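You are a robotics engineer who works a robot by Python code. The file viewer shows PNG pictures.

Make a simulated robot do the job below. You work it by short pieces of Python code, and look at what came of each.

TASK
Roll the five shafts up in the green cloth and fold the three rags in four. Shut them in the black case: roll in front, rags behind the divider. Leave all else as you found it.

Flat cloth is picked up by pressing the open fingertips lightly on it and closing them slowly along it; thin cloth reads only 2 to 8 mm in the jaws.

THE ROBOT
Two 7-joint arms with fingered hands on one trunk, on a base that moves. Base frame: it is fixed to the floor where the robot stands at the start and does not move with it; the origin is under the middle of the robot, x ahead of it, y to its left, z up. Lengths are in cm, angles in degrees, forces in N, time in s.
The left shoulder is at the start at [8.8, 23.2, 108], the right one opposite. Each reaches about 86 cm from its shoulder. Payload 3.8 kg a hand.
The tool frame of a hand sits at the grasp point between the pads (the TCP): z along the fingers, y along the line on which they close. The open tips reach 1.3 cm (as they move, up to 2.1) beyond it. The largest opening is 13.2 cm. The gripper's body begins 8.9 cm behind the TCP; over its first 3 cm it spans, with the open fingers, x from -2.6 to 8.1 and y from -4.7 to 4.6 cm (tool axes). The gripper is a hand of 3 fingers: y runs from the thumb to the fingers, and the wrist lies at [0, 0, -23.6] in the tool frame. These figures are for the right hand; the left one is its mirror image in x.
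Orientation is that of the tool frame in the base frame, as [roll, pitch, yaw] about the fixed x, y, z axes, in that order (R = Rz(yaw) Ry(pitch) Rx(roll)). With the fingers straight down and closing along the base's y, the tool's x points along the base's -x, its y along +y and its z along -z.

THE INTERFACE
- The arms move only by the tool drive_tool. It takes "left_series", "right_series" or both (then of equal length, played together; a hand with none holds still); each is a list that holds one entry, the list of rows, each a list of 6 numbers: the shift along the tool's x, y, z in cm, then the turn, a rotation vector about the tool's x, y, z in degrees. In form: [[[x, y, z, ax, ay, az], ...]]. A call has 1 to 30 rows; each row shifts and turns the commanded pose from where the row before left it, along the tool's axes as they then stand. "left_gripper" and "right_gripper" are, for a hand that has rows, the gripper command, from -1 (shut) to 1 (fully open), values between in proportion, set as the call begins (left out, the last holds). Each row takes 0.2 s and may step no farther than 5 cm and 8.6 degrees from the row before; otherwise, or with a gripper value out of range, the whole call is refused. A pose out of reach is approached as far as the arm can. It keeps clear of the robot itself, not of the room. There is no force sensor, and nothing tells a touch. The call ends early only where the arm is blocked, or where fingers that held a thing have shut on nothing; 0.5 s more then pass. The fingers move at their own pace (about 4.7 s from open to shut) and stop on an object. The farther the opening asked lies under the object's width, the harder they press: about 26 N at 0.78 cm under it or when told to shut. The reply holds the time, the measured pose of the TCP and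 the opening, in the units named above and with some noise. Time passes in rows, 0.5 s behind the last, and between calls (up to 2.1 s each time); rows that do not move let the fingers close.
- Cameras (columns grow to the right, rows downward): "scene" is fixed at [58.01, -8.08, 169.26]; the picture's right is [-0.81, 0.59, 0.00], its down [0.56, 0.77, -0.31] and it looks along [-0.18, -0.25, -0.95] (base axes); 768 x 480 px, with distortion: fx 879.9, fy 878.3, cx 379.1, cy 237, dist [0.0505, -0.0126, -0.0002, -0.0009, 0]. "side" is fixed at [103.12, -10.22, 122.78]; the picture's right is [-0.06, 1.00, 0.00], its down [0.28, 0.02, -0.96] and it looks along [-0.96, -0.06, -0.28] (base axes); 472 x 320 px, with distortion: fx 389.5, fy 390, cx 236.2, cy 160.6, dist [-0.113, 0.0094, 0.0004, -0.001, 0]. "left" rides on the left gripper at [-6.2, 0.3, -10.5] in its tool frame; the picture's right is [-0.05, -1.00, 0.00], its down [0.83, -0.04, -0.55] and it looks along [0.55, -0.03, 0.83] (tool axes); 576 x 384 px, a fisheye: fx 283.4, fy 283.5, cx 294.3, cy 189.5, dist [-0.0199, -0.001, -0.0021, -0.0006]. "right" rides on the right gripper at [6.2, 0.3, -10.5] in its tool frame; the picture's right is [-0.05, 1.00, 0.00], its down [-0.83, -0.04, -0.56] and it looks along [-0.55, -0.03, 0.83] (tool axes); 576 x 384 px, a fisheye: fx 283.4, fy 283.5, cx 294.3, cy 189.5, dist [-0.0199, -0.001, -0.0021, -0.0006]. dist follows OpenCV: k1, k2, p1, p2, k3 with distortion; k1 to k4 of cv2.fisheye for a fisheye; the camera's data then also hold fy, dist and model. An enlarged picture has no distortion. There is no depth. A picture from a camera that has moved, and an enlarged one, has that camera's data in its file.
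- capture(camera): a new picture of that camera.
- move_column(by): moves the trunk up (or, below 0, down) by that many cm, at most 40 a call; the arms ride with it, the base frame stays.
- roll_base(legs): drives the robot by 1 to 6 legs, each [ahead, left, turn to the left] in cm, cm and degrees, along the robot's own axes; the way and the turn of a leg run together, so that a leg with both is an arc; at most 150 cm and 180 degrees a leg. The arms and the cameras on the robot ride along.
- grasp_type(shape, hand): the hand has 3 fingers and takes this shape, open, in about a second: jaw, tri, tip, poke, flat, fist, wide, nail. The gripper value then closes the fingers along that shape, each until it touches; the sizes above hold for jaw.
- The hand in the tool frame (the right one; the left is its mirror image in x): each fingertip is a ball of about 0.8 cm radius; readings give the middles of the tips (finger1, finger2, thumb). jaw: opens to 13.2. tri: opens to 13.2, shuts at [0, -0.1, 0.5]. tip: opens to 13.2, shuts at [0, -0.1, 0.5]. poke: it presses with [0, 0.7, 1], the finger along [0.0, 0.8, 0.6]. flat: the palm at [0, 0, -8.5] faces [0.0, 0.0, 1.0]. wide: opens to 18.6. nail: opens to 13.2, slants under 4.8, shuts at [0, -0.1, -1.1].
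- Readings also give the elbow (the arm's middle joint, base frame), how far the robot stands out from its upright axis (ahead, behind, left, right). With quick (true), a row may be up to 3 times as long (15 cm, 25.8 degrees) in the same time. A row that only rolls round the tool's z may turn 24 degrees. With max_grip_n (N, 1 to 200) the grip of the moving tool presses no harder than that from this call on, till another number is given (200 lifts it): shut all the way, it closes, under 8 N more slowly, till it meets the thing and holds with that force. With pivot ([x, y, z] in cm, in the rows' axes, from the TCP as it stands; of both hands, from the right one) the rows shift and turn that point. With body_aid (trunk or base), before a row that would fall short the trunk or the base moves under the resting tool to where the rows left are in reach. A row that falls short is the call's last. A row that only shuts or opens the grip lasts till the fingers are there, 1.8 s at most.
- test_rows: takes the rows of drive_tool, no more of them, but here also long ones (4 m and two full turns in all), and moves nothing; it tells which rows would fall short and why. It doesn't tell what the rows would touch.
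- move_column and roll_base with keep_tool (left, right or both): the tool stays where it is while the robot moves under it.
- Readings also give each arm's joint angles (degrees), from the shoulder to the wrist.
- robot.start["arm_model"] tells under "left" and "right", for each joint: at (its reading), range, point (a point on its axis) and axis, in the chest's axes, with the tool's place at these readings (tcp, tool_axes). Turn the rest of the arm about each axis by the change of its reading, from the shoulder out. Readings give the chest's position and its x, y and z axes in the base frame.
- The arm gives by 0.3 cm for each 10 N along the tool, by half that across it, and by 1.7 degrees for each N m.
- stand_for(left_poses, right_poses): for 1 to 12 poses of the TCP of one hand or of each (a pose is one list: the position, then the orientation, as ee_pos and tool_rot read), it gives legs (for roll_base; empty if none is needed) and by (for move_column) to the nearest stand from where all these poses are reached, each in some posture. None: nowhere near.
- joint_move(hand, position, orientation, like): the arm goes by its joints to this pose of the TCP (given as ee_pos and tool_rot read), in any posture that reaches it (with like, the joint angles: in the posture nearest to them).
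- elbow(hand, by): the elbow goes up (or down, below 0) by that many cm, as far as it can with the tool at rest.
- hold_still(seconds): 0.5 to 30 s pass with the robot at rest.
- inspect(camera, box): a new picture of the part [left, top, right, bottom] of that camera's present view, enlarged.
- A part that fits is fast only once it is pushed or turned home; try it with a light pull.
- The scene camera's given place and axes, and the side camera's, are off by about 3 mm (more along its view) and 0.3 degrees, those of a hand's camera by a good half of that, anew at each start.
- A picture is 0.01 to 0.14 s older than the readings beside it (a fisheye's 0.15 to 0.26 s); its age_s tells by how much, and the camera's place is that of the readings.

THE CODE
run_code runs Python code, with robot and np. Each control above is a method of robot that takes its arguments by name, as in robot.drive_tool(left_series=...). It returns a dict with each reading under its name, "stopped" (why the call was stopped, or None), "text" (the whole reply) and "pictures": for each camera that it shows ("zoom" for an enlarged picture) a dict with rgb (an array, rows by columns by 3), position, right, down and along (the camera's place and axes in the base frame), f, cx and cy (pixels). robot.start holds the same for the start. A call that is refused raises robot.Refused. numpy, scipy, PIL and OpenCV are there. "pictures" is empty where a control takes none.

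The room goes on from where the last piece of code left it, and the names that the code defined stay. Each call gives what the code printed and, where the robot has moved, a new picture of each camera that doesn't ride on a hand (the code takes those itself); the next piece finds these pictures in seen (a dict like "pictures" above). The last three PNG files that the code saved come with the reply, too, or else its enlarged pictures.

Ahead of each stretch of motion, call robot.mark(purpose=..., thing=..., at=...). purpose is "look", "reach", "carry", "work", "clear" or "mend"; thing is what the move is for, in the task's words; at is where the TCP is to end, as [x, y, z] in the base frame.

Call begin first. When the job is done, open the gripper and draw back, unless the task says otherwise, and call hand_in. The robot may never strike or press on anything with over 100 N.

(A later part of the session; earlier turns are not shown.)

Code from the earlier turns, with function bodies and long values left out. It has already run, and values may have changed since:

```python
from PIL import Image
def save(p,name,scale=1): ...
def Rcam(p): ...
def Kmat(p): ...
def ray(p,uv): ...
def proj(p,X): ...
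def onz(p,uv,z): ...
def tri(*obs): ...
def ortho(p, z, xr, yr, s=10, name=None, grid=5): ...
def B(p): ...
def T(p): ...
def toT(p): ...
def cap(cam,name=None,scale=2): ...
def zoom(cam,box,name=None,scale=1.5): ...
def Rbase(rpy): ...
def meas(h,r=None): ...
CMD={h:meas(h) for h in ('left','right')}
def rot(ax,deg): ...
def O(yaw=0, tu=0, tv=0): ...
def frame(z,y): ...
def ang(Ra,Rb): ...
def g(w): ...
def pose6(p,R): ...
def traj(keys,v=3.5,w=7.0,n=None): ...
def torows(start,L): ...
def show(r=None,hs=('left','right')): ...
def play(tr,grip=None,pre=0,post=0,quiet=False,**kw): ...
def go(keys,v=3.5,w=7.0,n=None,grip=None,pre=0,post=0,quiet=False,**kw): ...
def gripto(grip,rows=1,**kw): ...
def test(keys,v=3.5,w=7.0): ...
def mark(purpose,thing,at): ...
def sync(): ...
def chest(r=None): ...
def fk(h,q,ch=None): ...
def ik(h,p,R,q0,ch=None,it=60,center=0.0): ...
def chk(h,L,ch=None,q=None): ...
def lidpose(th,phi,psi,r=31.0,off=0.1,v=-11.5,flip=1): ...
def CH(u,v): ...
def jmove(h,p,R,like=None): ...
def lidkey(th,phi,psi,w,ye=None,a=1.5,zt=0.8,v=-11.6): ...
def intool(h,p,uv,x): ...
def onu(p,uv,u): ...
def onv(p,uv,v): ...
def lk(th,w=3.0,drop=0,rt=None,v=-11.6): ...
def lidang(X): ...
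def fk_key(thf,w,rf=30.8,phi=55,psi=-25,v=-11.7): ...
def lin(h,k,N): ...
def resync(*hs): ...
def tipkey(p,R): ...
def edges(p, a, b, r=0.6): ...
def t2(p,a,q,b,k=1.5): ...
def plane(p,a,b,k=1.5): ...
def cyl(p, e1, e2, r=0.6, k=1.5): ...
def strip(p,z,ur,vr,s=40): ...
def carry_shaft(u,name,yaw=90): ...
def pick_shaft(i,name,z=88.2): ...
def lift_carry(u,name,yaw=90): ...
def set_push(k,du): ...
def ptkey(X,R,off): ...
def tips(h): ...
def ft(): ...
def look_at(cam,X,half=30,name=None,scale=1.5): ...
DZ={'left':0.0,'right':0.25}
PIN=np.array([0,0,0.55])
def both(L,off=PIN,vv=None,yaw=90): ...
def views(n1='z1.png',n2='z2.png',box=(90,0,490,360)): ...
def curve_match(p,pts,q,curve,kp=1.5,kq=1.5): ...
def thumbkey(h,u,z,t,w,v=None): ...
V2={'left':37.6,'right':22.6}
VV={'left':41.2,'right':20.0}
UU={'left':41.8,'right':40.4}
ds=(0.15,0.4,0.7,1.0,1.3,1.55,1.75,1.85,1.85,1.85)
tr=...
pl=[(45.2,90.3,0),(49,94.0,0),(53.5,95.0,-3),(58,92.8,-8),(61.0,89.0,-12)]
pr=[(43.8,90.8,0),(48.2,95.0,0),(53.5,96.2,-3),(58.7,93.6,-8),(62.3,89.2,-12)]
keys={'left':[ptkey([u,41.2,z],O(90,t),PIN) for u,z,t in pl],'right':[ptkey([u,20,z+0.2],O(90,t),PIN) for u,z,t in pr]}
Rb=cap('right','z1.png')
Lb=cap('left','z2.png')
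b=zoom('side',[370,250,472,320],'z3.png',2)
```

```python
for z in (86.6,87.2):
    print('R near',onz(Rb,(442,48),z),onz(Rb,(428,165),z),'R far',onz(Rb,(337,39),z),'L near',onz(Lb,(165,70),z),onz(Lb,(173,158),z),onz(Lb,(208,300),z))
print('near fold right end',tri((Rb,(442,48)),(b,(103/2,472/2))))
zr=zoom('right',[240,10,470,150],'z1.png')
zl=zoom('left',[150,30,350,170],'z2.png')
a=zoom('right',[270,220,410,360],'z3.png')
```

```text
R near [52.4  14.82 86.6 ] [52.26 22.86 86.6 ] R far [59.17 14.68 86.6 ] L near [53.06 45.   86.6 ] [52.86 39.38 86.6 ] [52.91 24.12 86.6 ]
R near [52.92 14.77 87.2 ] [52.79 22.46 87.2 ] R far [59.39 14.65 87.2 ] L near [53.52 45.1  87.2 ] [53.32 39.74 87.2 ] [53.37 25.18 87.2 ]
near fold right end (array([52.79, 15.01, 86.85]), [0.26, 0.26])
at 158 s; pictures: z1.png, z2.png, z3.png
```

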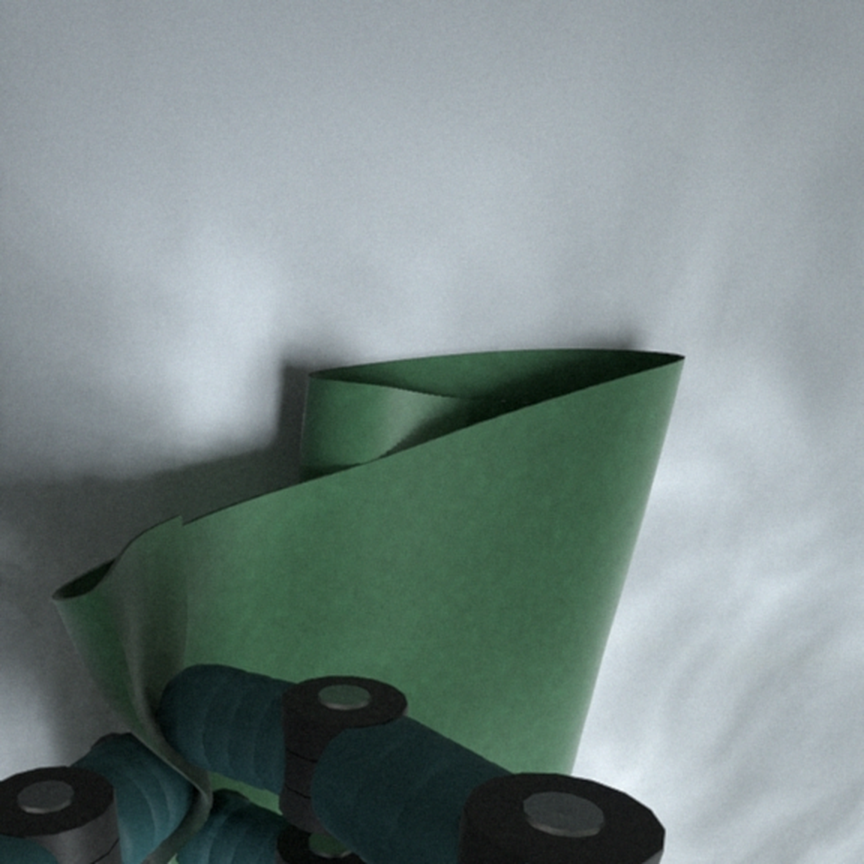

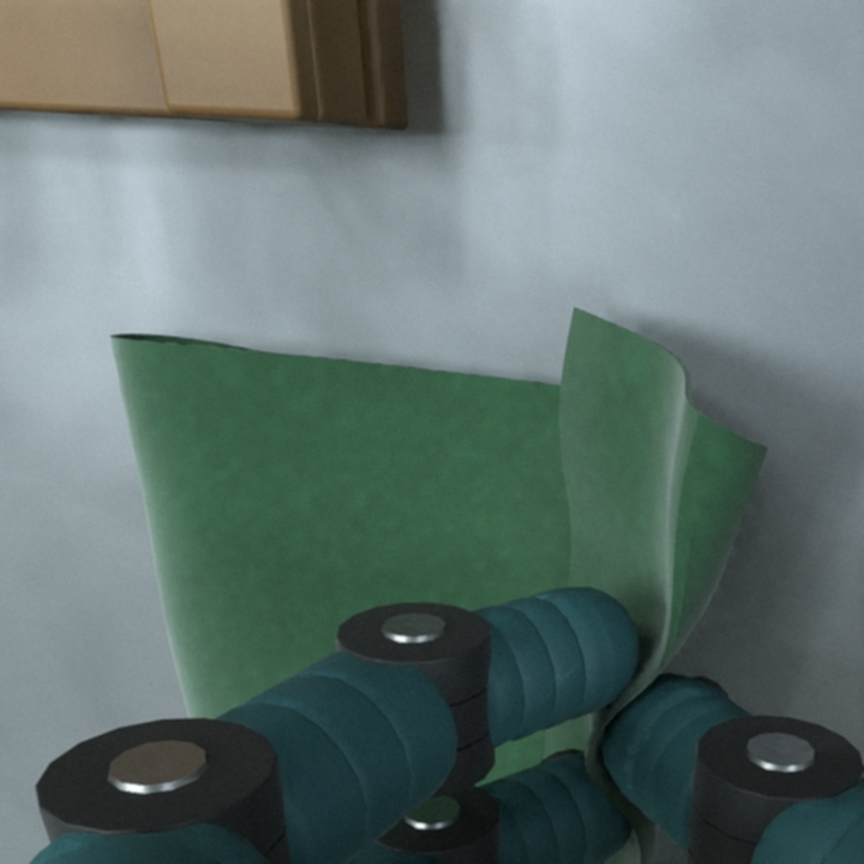

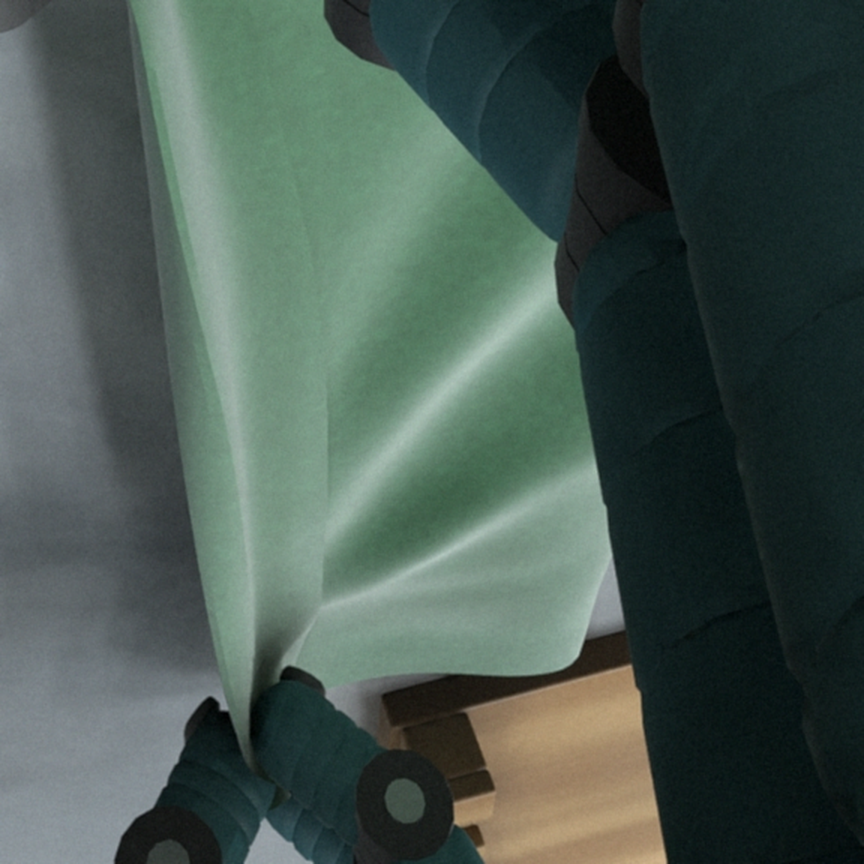

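```python
VV={'left':41.0,'right':20.2}
keys={'left':[ptkey([61.4,41.2,87.9],O(90,-13),PIN)],'right':[ptkey([62.6,20,88.0],O(90,-13),PIN)]}
go(keys,v=0.5,quiet=True)
def fingkey(h,u,z,t,w,v=None): return ptkey([u,VV[h] if v is None else v,z+DZ[h]],O(90,t),[0,w/2+0.78,0.47])
mark('work','the hem of the green cloth',[67,41,87.5])
go({'left':[fingkey('left',58.6,88.9,-10,3.0)],'right':[fingkey('right',59.3,88.9,-10,3.0)]},n=[6],grip={'left':3.0,'right':3.0})
Rb=cap('right','z1.png');Lb=cap('left','z2.png')
```

```text
left p [60.98 41.   88.97] err [0.05 0.   0.  ] aerr 0.3 w 3.02 q [130.7, 45.2, -101.0, 67.8, -59.0, 86.8, 44.9] elb [ 43.  60. 116.]
right p [61.63 20.22 89.2 ] err [ 0.    0.02 -0.02] aerr 0.2 w 2.99 q [123.5, 44.4, -86.5, 65.2, -69.6, 94.3, 46.8] elb [ 43.   1. 113.]
t 160.9 stopped None chest [  7.42  30.75 106.48]
at 161 s; pictures: scene, side, z1.png, z2.png
```

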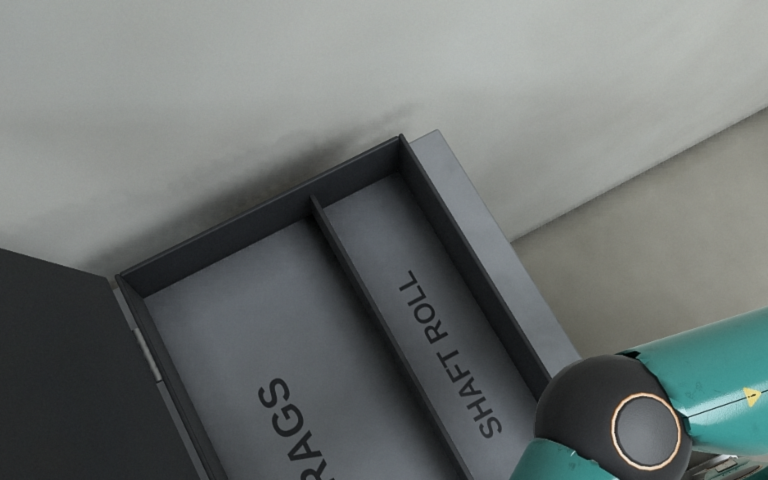

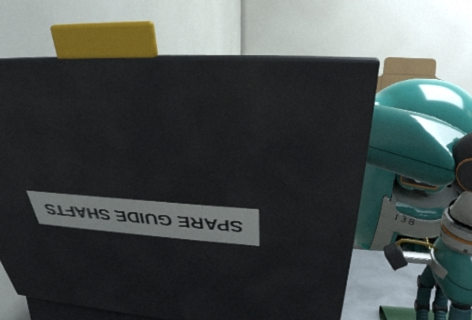

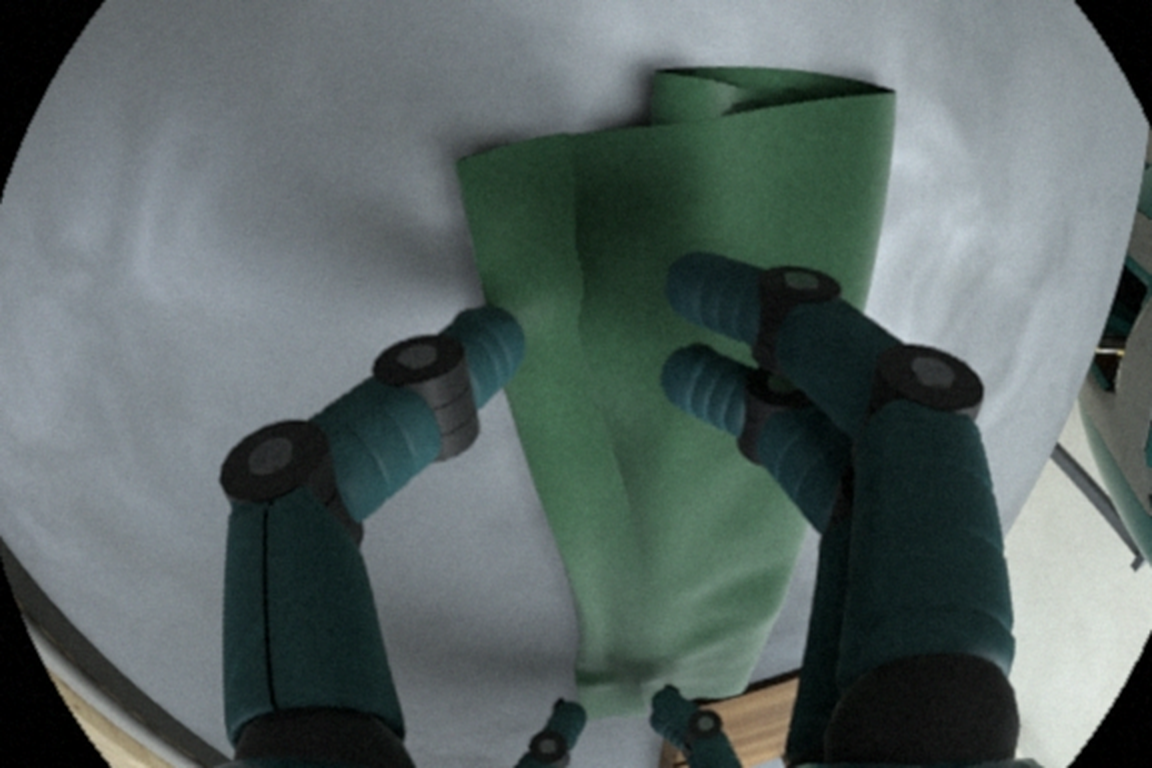

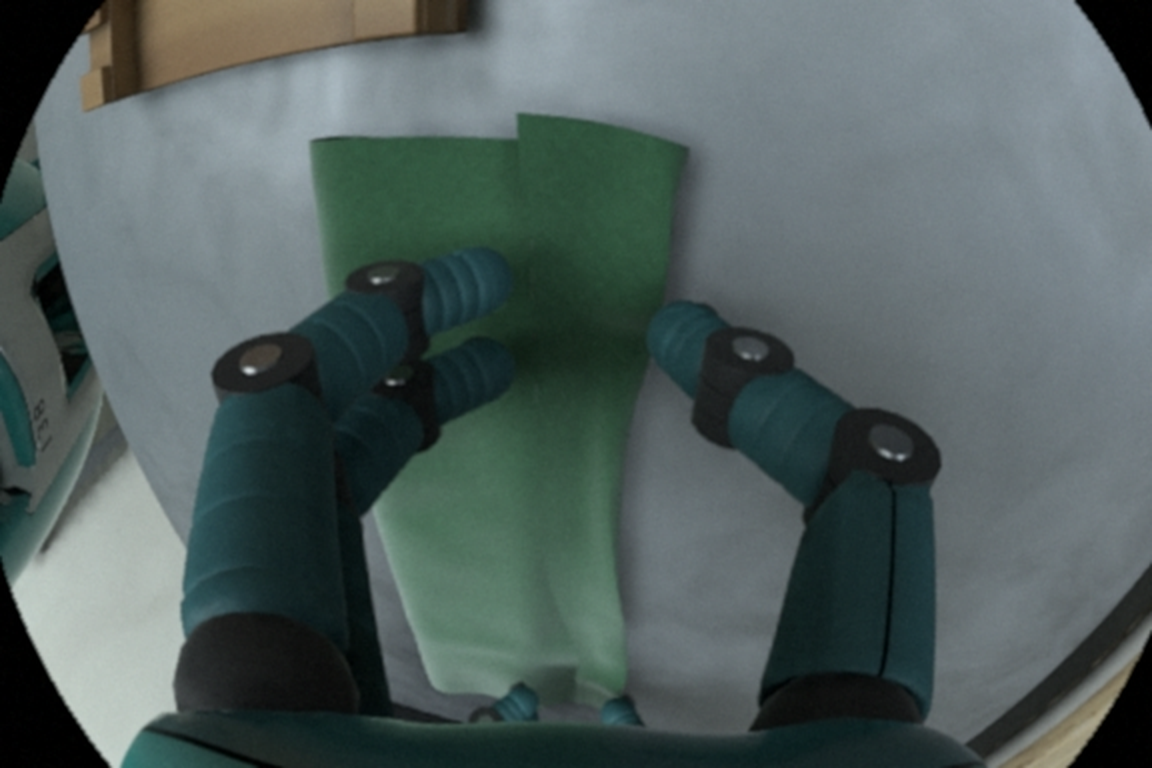

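```python
pl=[(59.6,88.35,-2),(60.5,87.55,3),(61.4,86.85,7),(63,86.8,8),(67.0,86.8,8)]
pr=[(60.6,88.2,-2),(61.5,87.3,3),(62.1,86.85,7),(63.8,86.8,8),(68.0,86.8,8)]
keys={'left':[fingkey('left',u,z,t,3.0,40.0) for u,z,t in pl],'right':[fingkey('right',u,z,t,3.0,21) for u,z,t in pr]}
test(keys)
mark('work','the hem of the green cloth',keys['left'][-1][0])
go(keys,v=[0.7,0.6,0.5,0.6,0.7],w=5)
Rb=cap('right','z1.png');Lb=cap('left','z2.png')
```

```text
5 rows: every row is in reach
left fingertips at the last pose, as now bent (base frame): [[71.8, 32.1, 86.8], [71.5, 29.7, 86.8], [76.3, 30.3, 87.5]]
right fingertips at the last pose, as now bent (base frame): [[70.0, 10.8, 87.0], [70.3, 13.2, 87.0], [74.7, 11.4, 87.8]]
left p [69.23 39.94 87.59] err [ 0.04 -0.06  0.01] aerr 0.3 w 3.02 q [129.7, 42.1, -101.9, 63.8, -71.3, 73.2, 45.9] elb [ 43.  59. 116.]
right p [70.15 21.07 87.84] err [-0.04  0.07  0.01] aerr 0.3 w 2.99 q [123.5, 41.1, -89.0, 60.1, -81.2, 80.1, 44.9] elb [ 44.   2. 113.]
t 164.4 stopped None chest [  7.41  30.77 106.53]
at 164 s; pictures: scene, side, z1.png, z2.png
```

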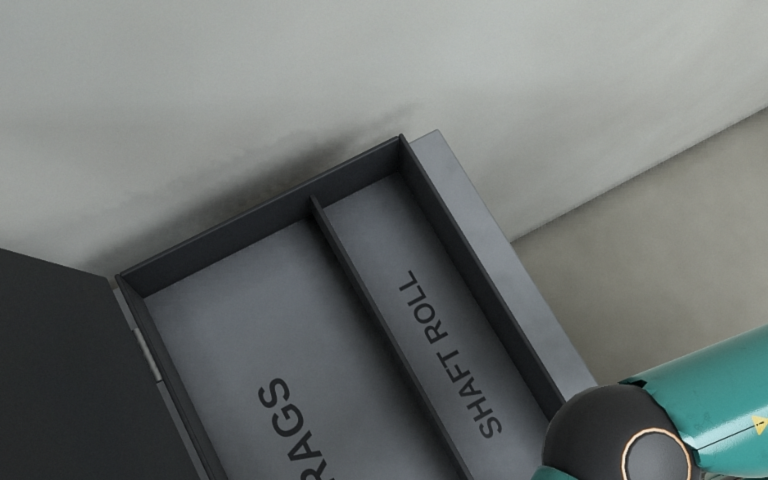

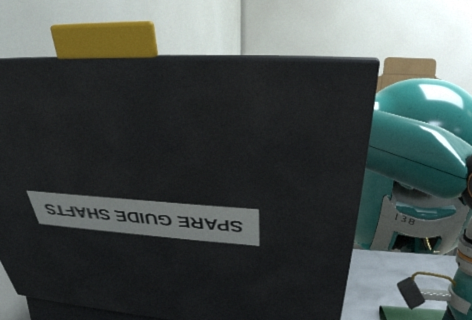

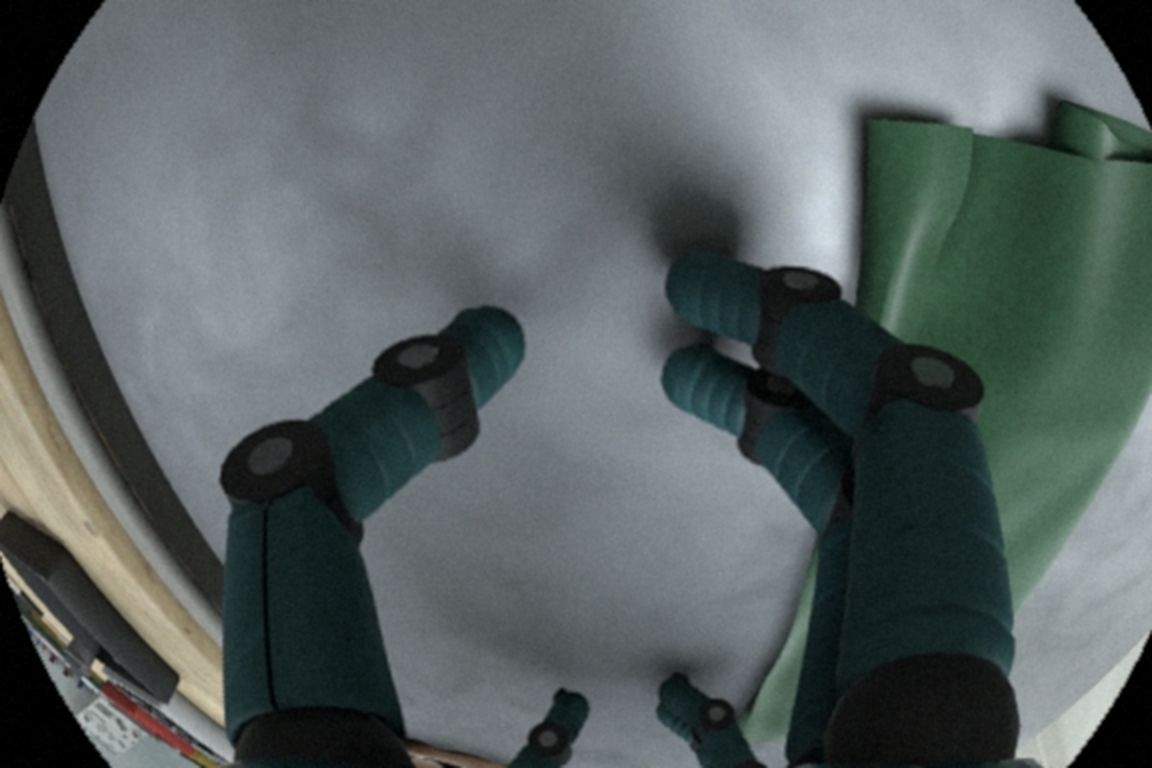

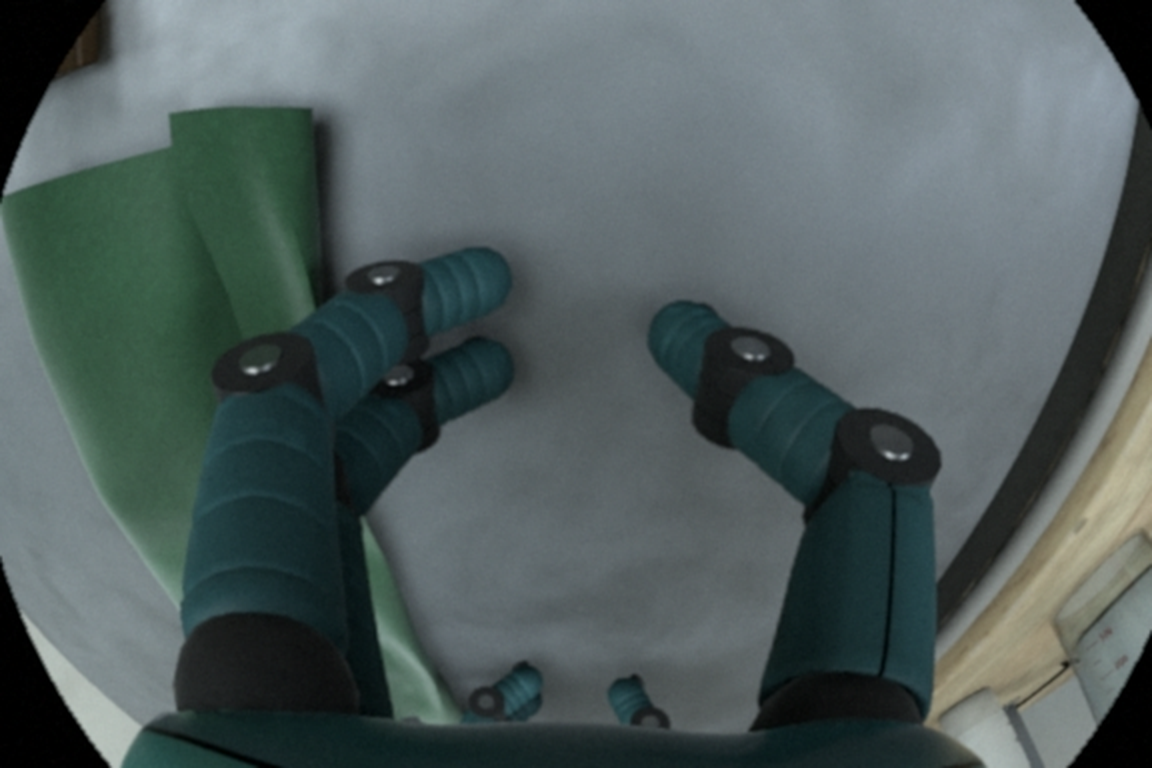

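```python
Zr=zoom('right',[330,20,576,384],'z2.png');Zl=zoom('left',[0,20,260,384],'z3.png')
i1=ortho(Zr,86.4,(48,72),(10,50),16,grid=2);i2=ortho(Zl,86.4,(48,72),(10,50),16,grid=2)
Image.fromarray(np.vstack([i2,i1])).save('z1.png')
```

```text
at 164 s; pictures: z2.png, z3.png, z1.png
```

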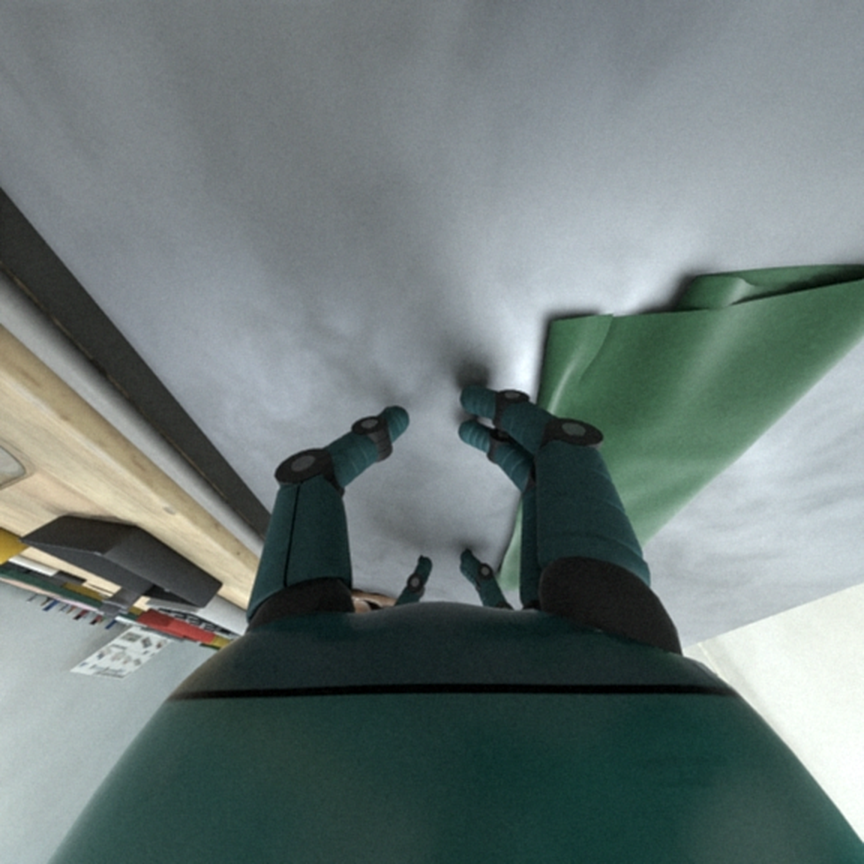

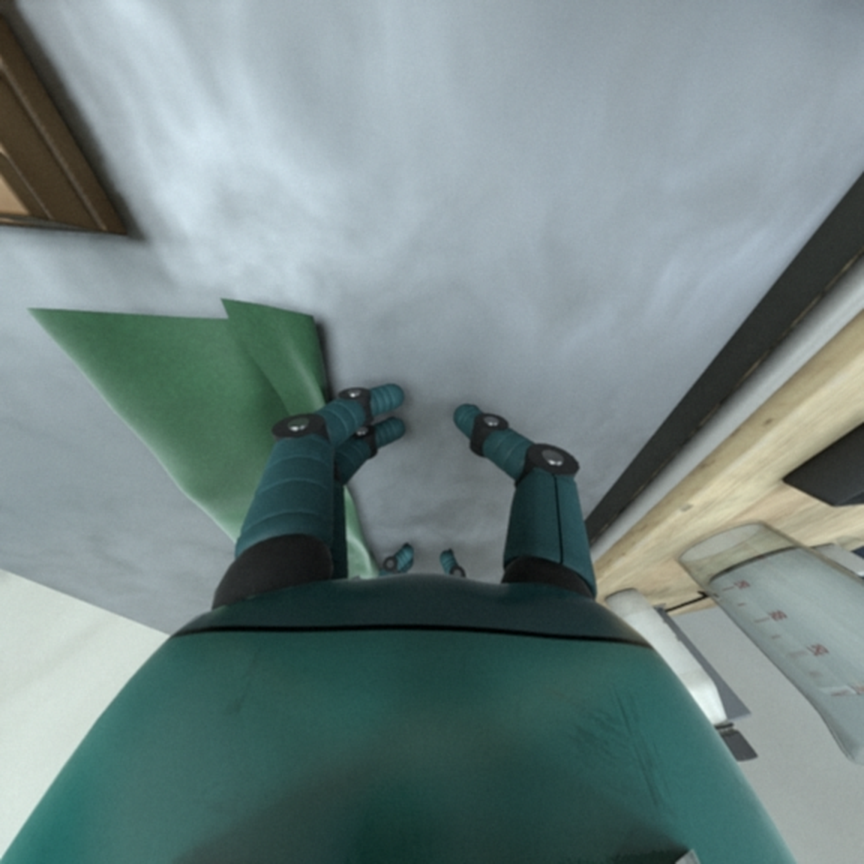

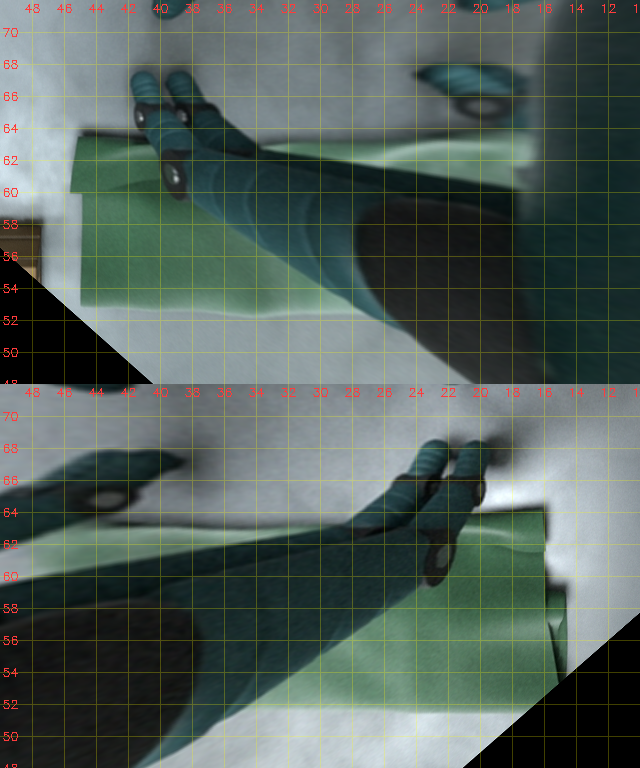

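```python
VV={'left':42.6,'right':17.9}
keys={h:[(CMD[h][0]+[-1.0,0,2.0],O(90,6)),([61,0.5*(VV[h]+CMD[h][0][1]),91+DZ[h]],O(90,2)),([55.8,VV[h],89.6+DZ[h]],O(90))] for h in VV}
mark('reach','the ends of the roll',[55.8,42.6,87.3])
go(keys,v=[1.2,2,1.5],grip={'left':6.0,'right':6.0})
Rb=cap('right','z1.png');Lb=cap('left','z2.png')
Zr=zoom('right',[90,0,490,360]);Zl=zoom('left',[90,0,490,360])
i1=ortho(Zr,86.5,(48,68),(10,32),22,grid=1);i2=ortho(Zl,86.5,(48,68),(28,50),22,grid=1)
Image.fromarray(np.hstack([i2,i1])).save('z3.png')
```

```text
left p [55.77 42.55 89.6 ] err [-0.03 -0.05  0.  ] aerr 0.3 w 5.94 q [136.8, 58.5, -103.3, 97.5, -68.1, 74.8, 61.3] elb [ 39.  67. 120.]
right p [55.73 17.98 89.84] err [-0.07  0.08 -0.01] aerr 0.0 w 5.94 q [126.1, 60.2, -87.7, 97.5, -75.1, 84.0, 63.0] elb [ 40.  -7. 116.]
t 166.9 stopped None chest [  7.44  30.76 106.41]
at 167 s; pictures: scene, side, z1.png, z2.png, z3.png
```

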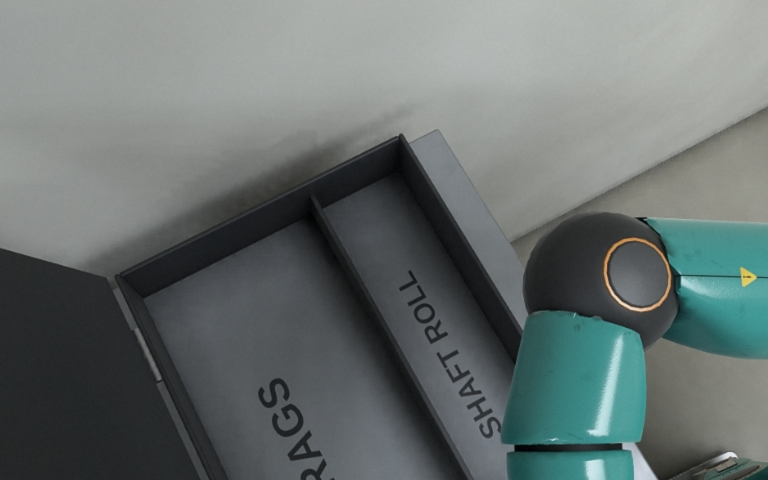

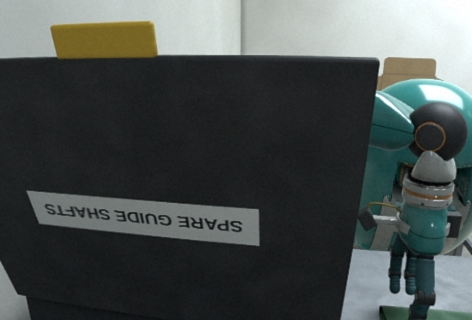

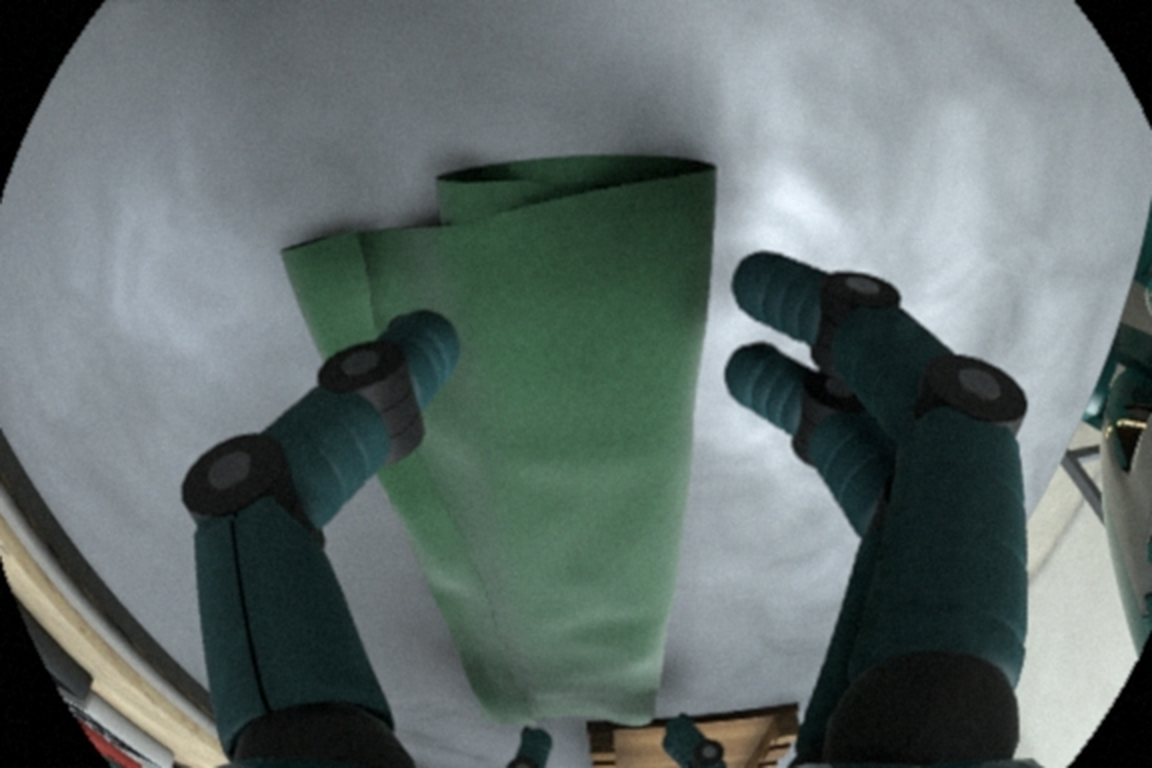

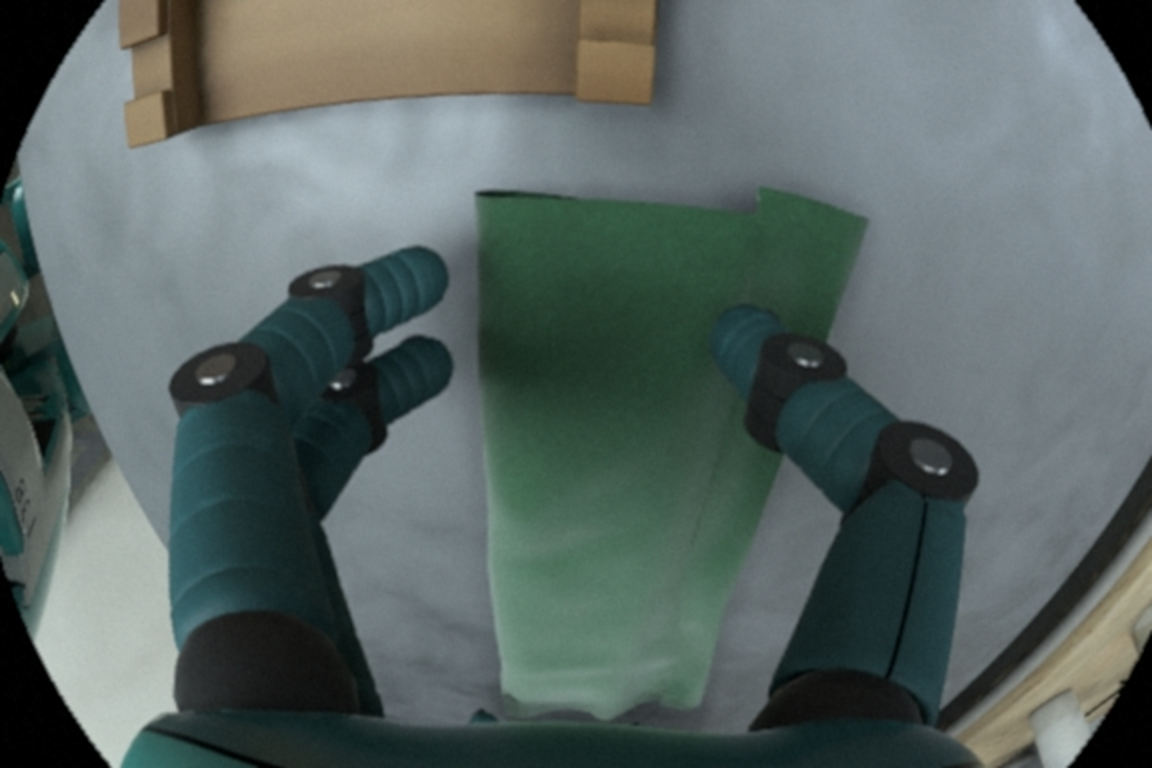

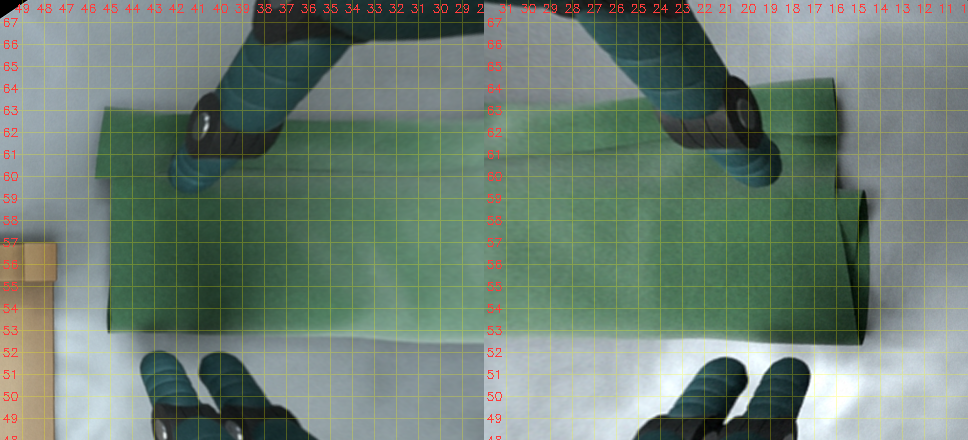

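```python
UU={'left':55.75,'right':55.5}
go({h:[([UU[h],VV[h],87.02+0.2*(h=='right')],O(90))] for h in VV},v=0.6)
gripto({'left':0,'right':0},rows=14,max_grip_n=7.5)
ft()
Rb=cap('right','z1.png');Lb=cap('left','z2.png')
```

```text
left p [55.78 42.56 87.23] err [ 0.03 -0.04  0.21] aerr 0.2 w 5.94 q [134.4, 57.8, -103.9, 97.9, -70.0, 72.5, 62.0] elb [ 40.  67. 119.]
right p [55.51 17.94 87.37] err [0.01 0.04 0.15] aerr 0.1 w 5.94 q [123.7, 60.0, -88.5, 98.8, -77.4, 81.6, 63.9] elb [ 40.  -7. 115.]
t 168.3 stopped None chest [  7.39  30.76 106.42]
left p [55.75 42.48 87.26] err [ 0.   -0.12  0.24] aerr 0.5 w 0.4 q [134.5, 57.9, -103.9, 98.2, -70.2, 72.2, 62.0] elb [ 40.  67. 119.]
right p [55.46 18.05 87.5 ] err [-0.04  0.15  0.28] aerr 0.3 w 0.14 q [123.8, 60.0, -88.4, 98.9, -77.3, 81.5, 63.8] elb [ 40.  -7. 115.]
t 174.0 stopped None chest [  7.37  30.79 106.4 ]
left [[-1.23, 0.18, 0.51], [1.21, 1.03, 0.51], [-0.01, -1.31, 0.29]]
right [[1.22, 0.43, 0.48], [-1.26, 0.8, 0.58], [-0.03, -1.36, 0.44]]
at 174 s; pictures: scene, side, z1.png, z2.png
```

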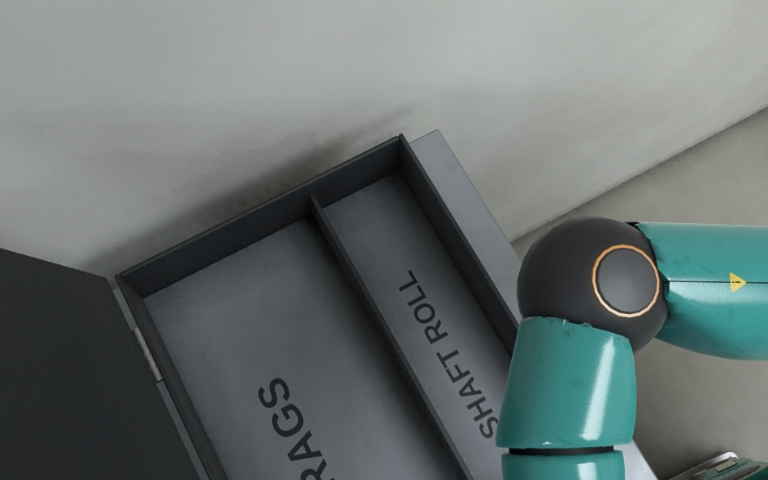

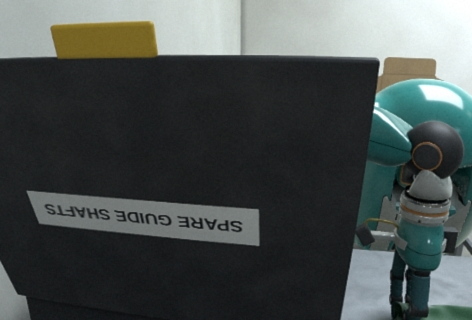

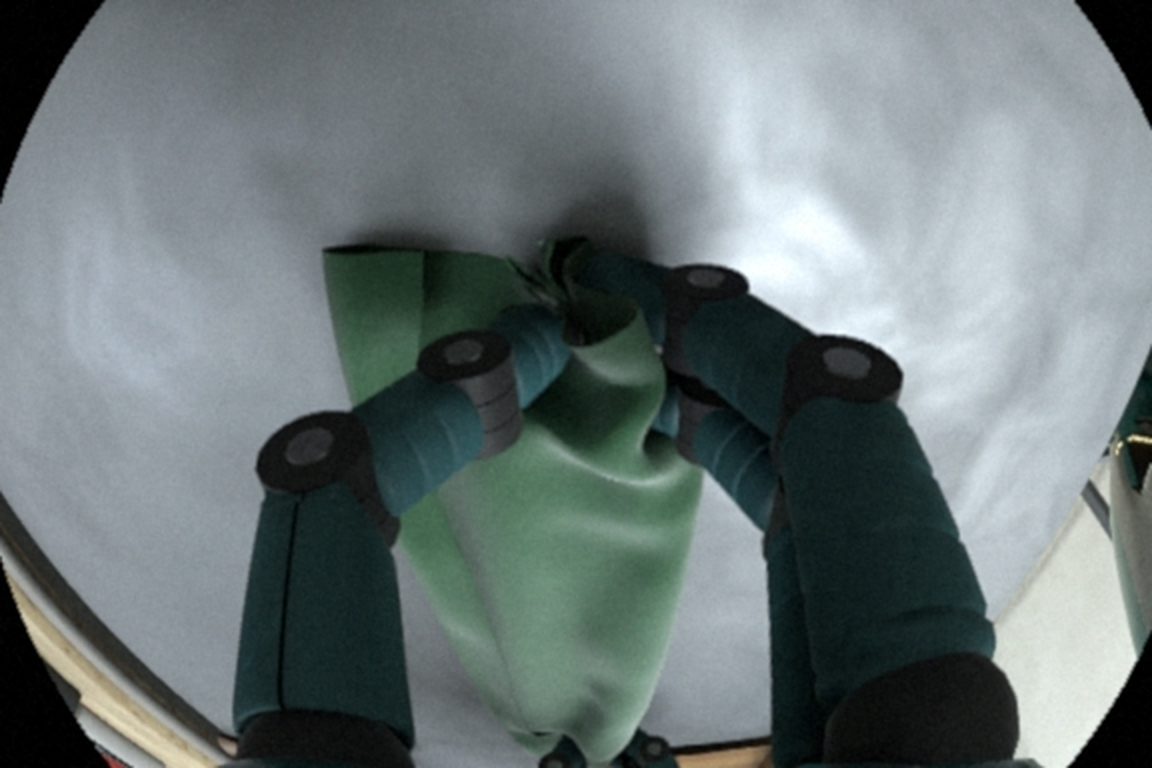

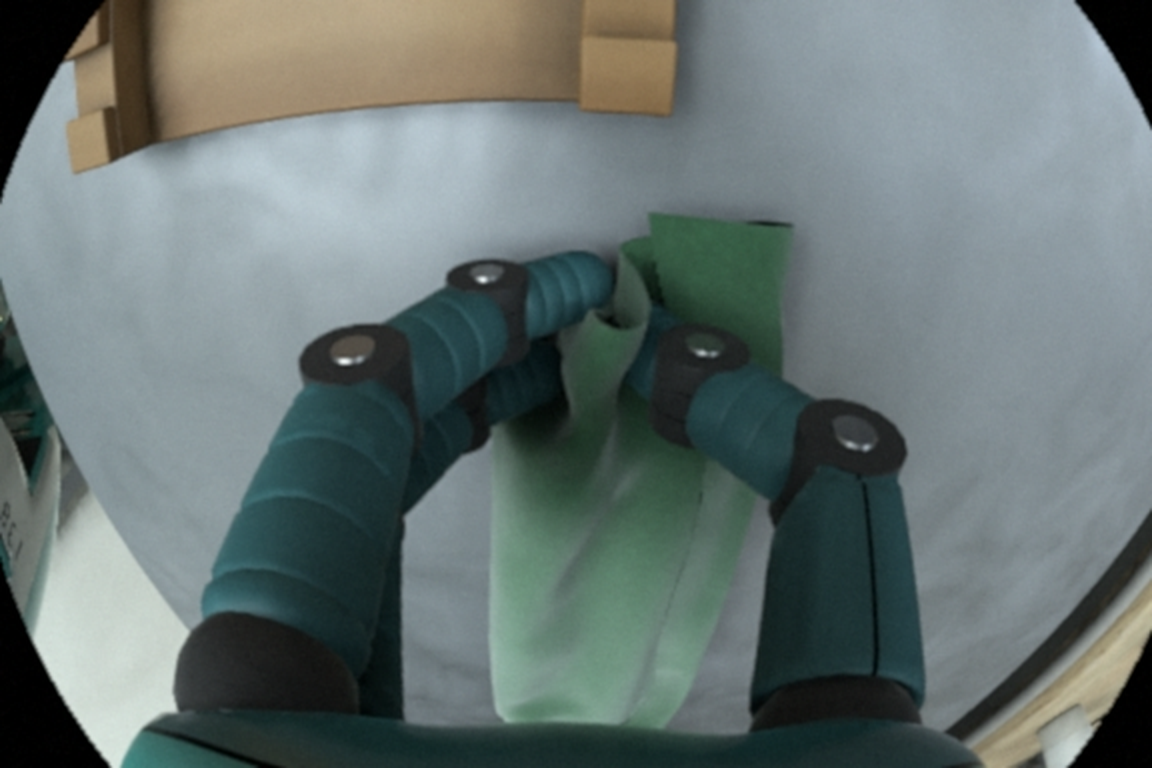

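```python
gripto({'left':0,'right':0},rows=2,max_grip_n=18)
ft()
mark('carry','the roll',[55.7,41.3,92.3])
go({'left':[([55.75,42.2,88.8],O(90)),([55.7,41.3,92.0],O(90))],'right':[([55.5,18.3,89.0],O(90)),([55.6,19.2,92.2],O(90))]},v=0.55)
ft()
Rb=cap('right','z1.png');Lb=cap('left','z2.png')
b=zoom('side',[360,240,472,320],'z3.png',2)
```

```text
left p [55.73 42.46 87.26] err [-0.02 -0.14  0.24] aerr 0.5 w 0.32 q [134.5, 57.9, -103.8, 98.2, -70.2, 72.2, 62.0] elb [ 40.  67. 119.]
right p [55.49 18.06 87.49] err [-0.01  0.16  0.27] aerr 0.3 w 0.07 q [123.8, 60.0, -88.4, 98.9, -77.3, 81.5, 63.9] elb [ 40.  -7. 115.]
t 174.7 stopped None chest [  7.38  30.79 106.4 ]
left [[-1.23, 0.18, 0.51], [1.16, 0.84, 0.55], [0.06, -1.17, 0.27]]
right [[1.22, 0.43, 0.48], [-1.14, 0.53, 0.51], [-0.04, -1.25, 0.41]]
left p [55.81 41.22 91.98] err [ 0.11 -0.08 -0.02] aerr 0.2 w 0.0 q [138.7, 56.8, -102.2, 95.5, -65.9, 77.1, 61.4] elb [ 39.  66. 121.]
right p [55.64 19.26 92.16] err [ 0.04  0.06 -0.04] aerr 0.1 w 0.0 q [128.8, 58.7, -87.7, 95.9, -72.8, 85.6, 63.4] elb [ 40.  -6. 117.]
t 177.1 stopped None chest [  7.44  30.76 106.54]
left [[-1.23, 0.18, 0.51], [1.17, 0.31, 0.34], [0.06, -1.08, 0.38]]
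right [[1.22, 0.43, 0.48], [-1.23, 0.3, 0.51], [0.01, -1.03, 0.3]]
at 178 s; pictures: scene, side, z1.png, z2.png, z3.png
```

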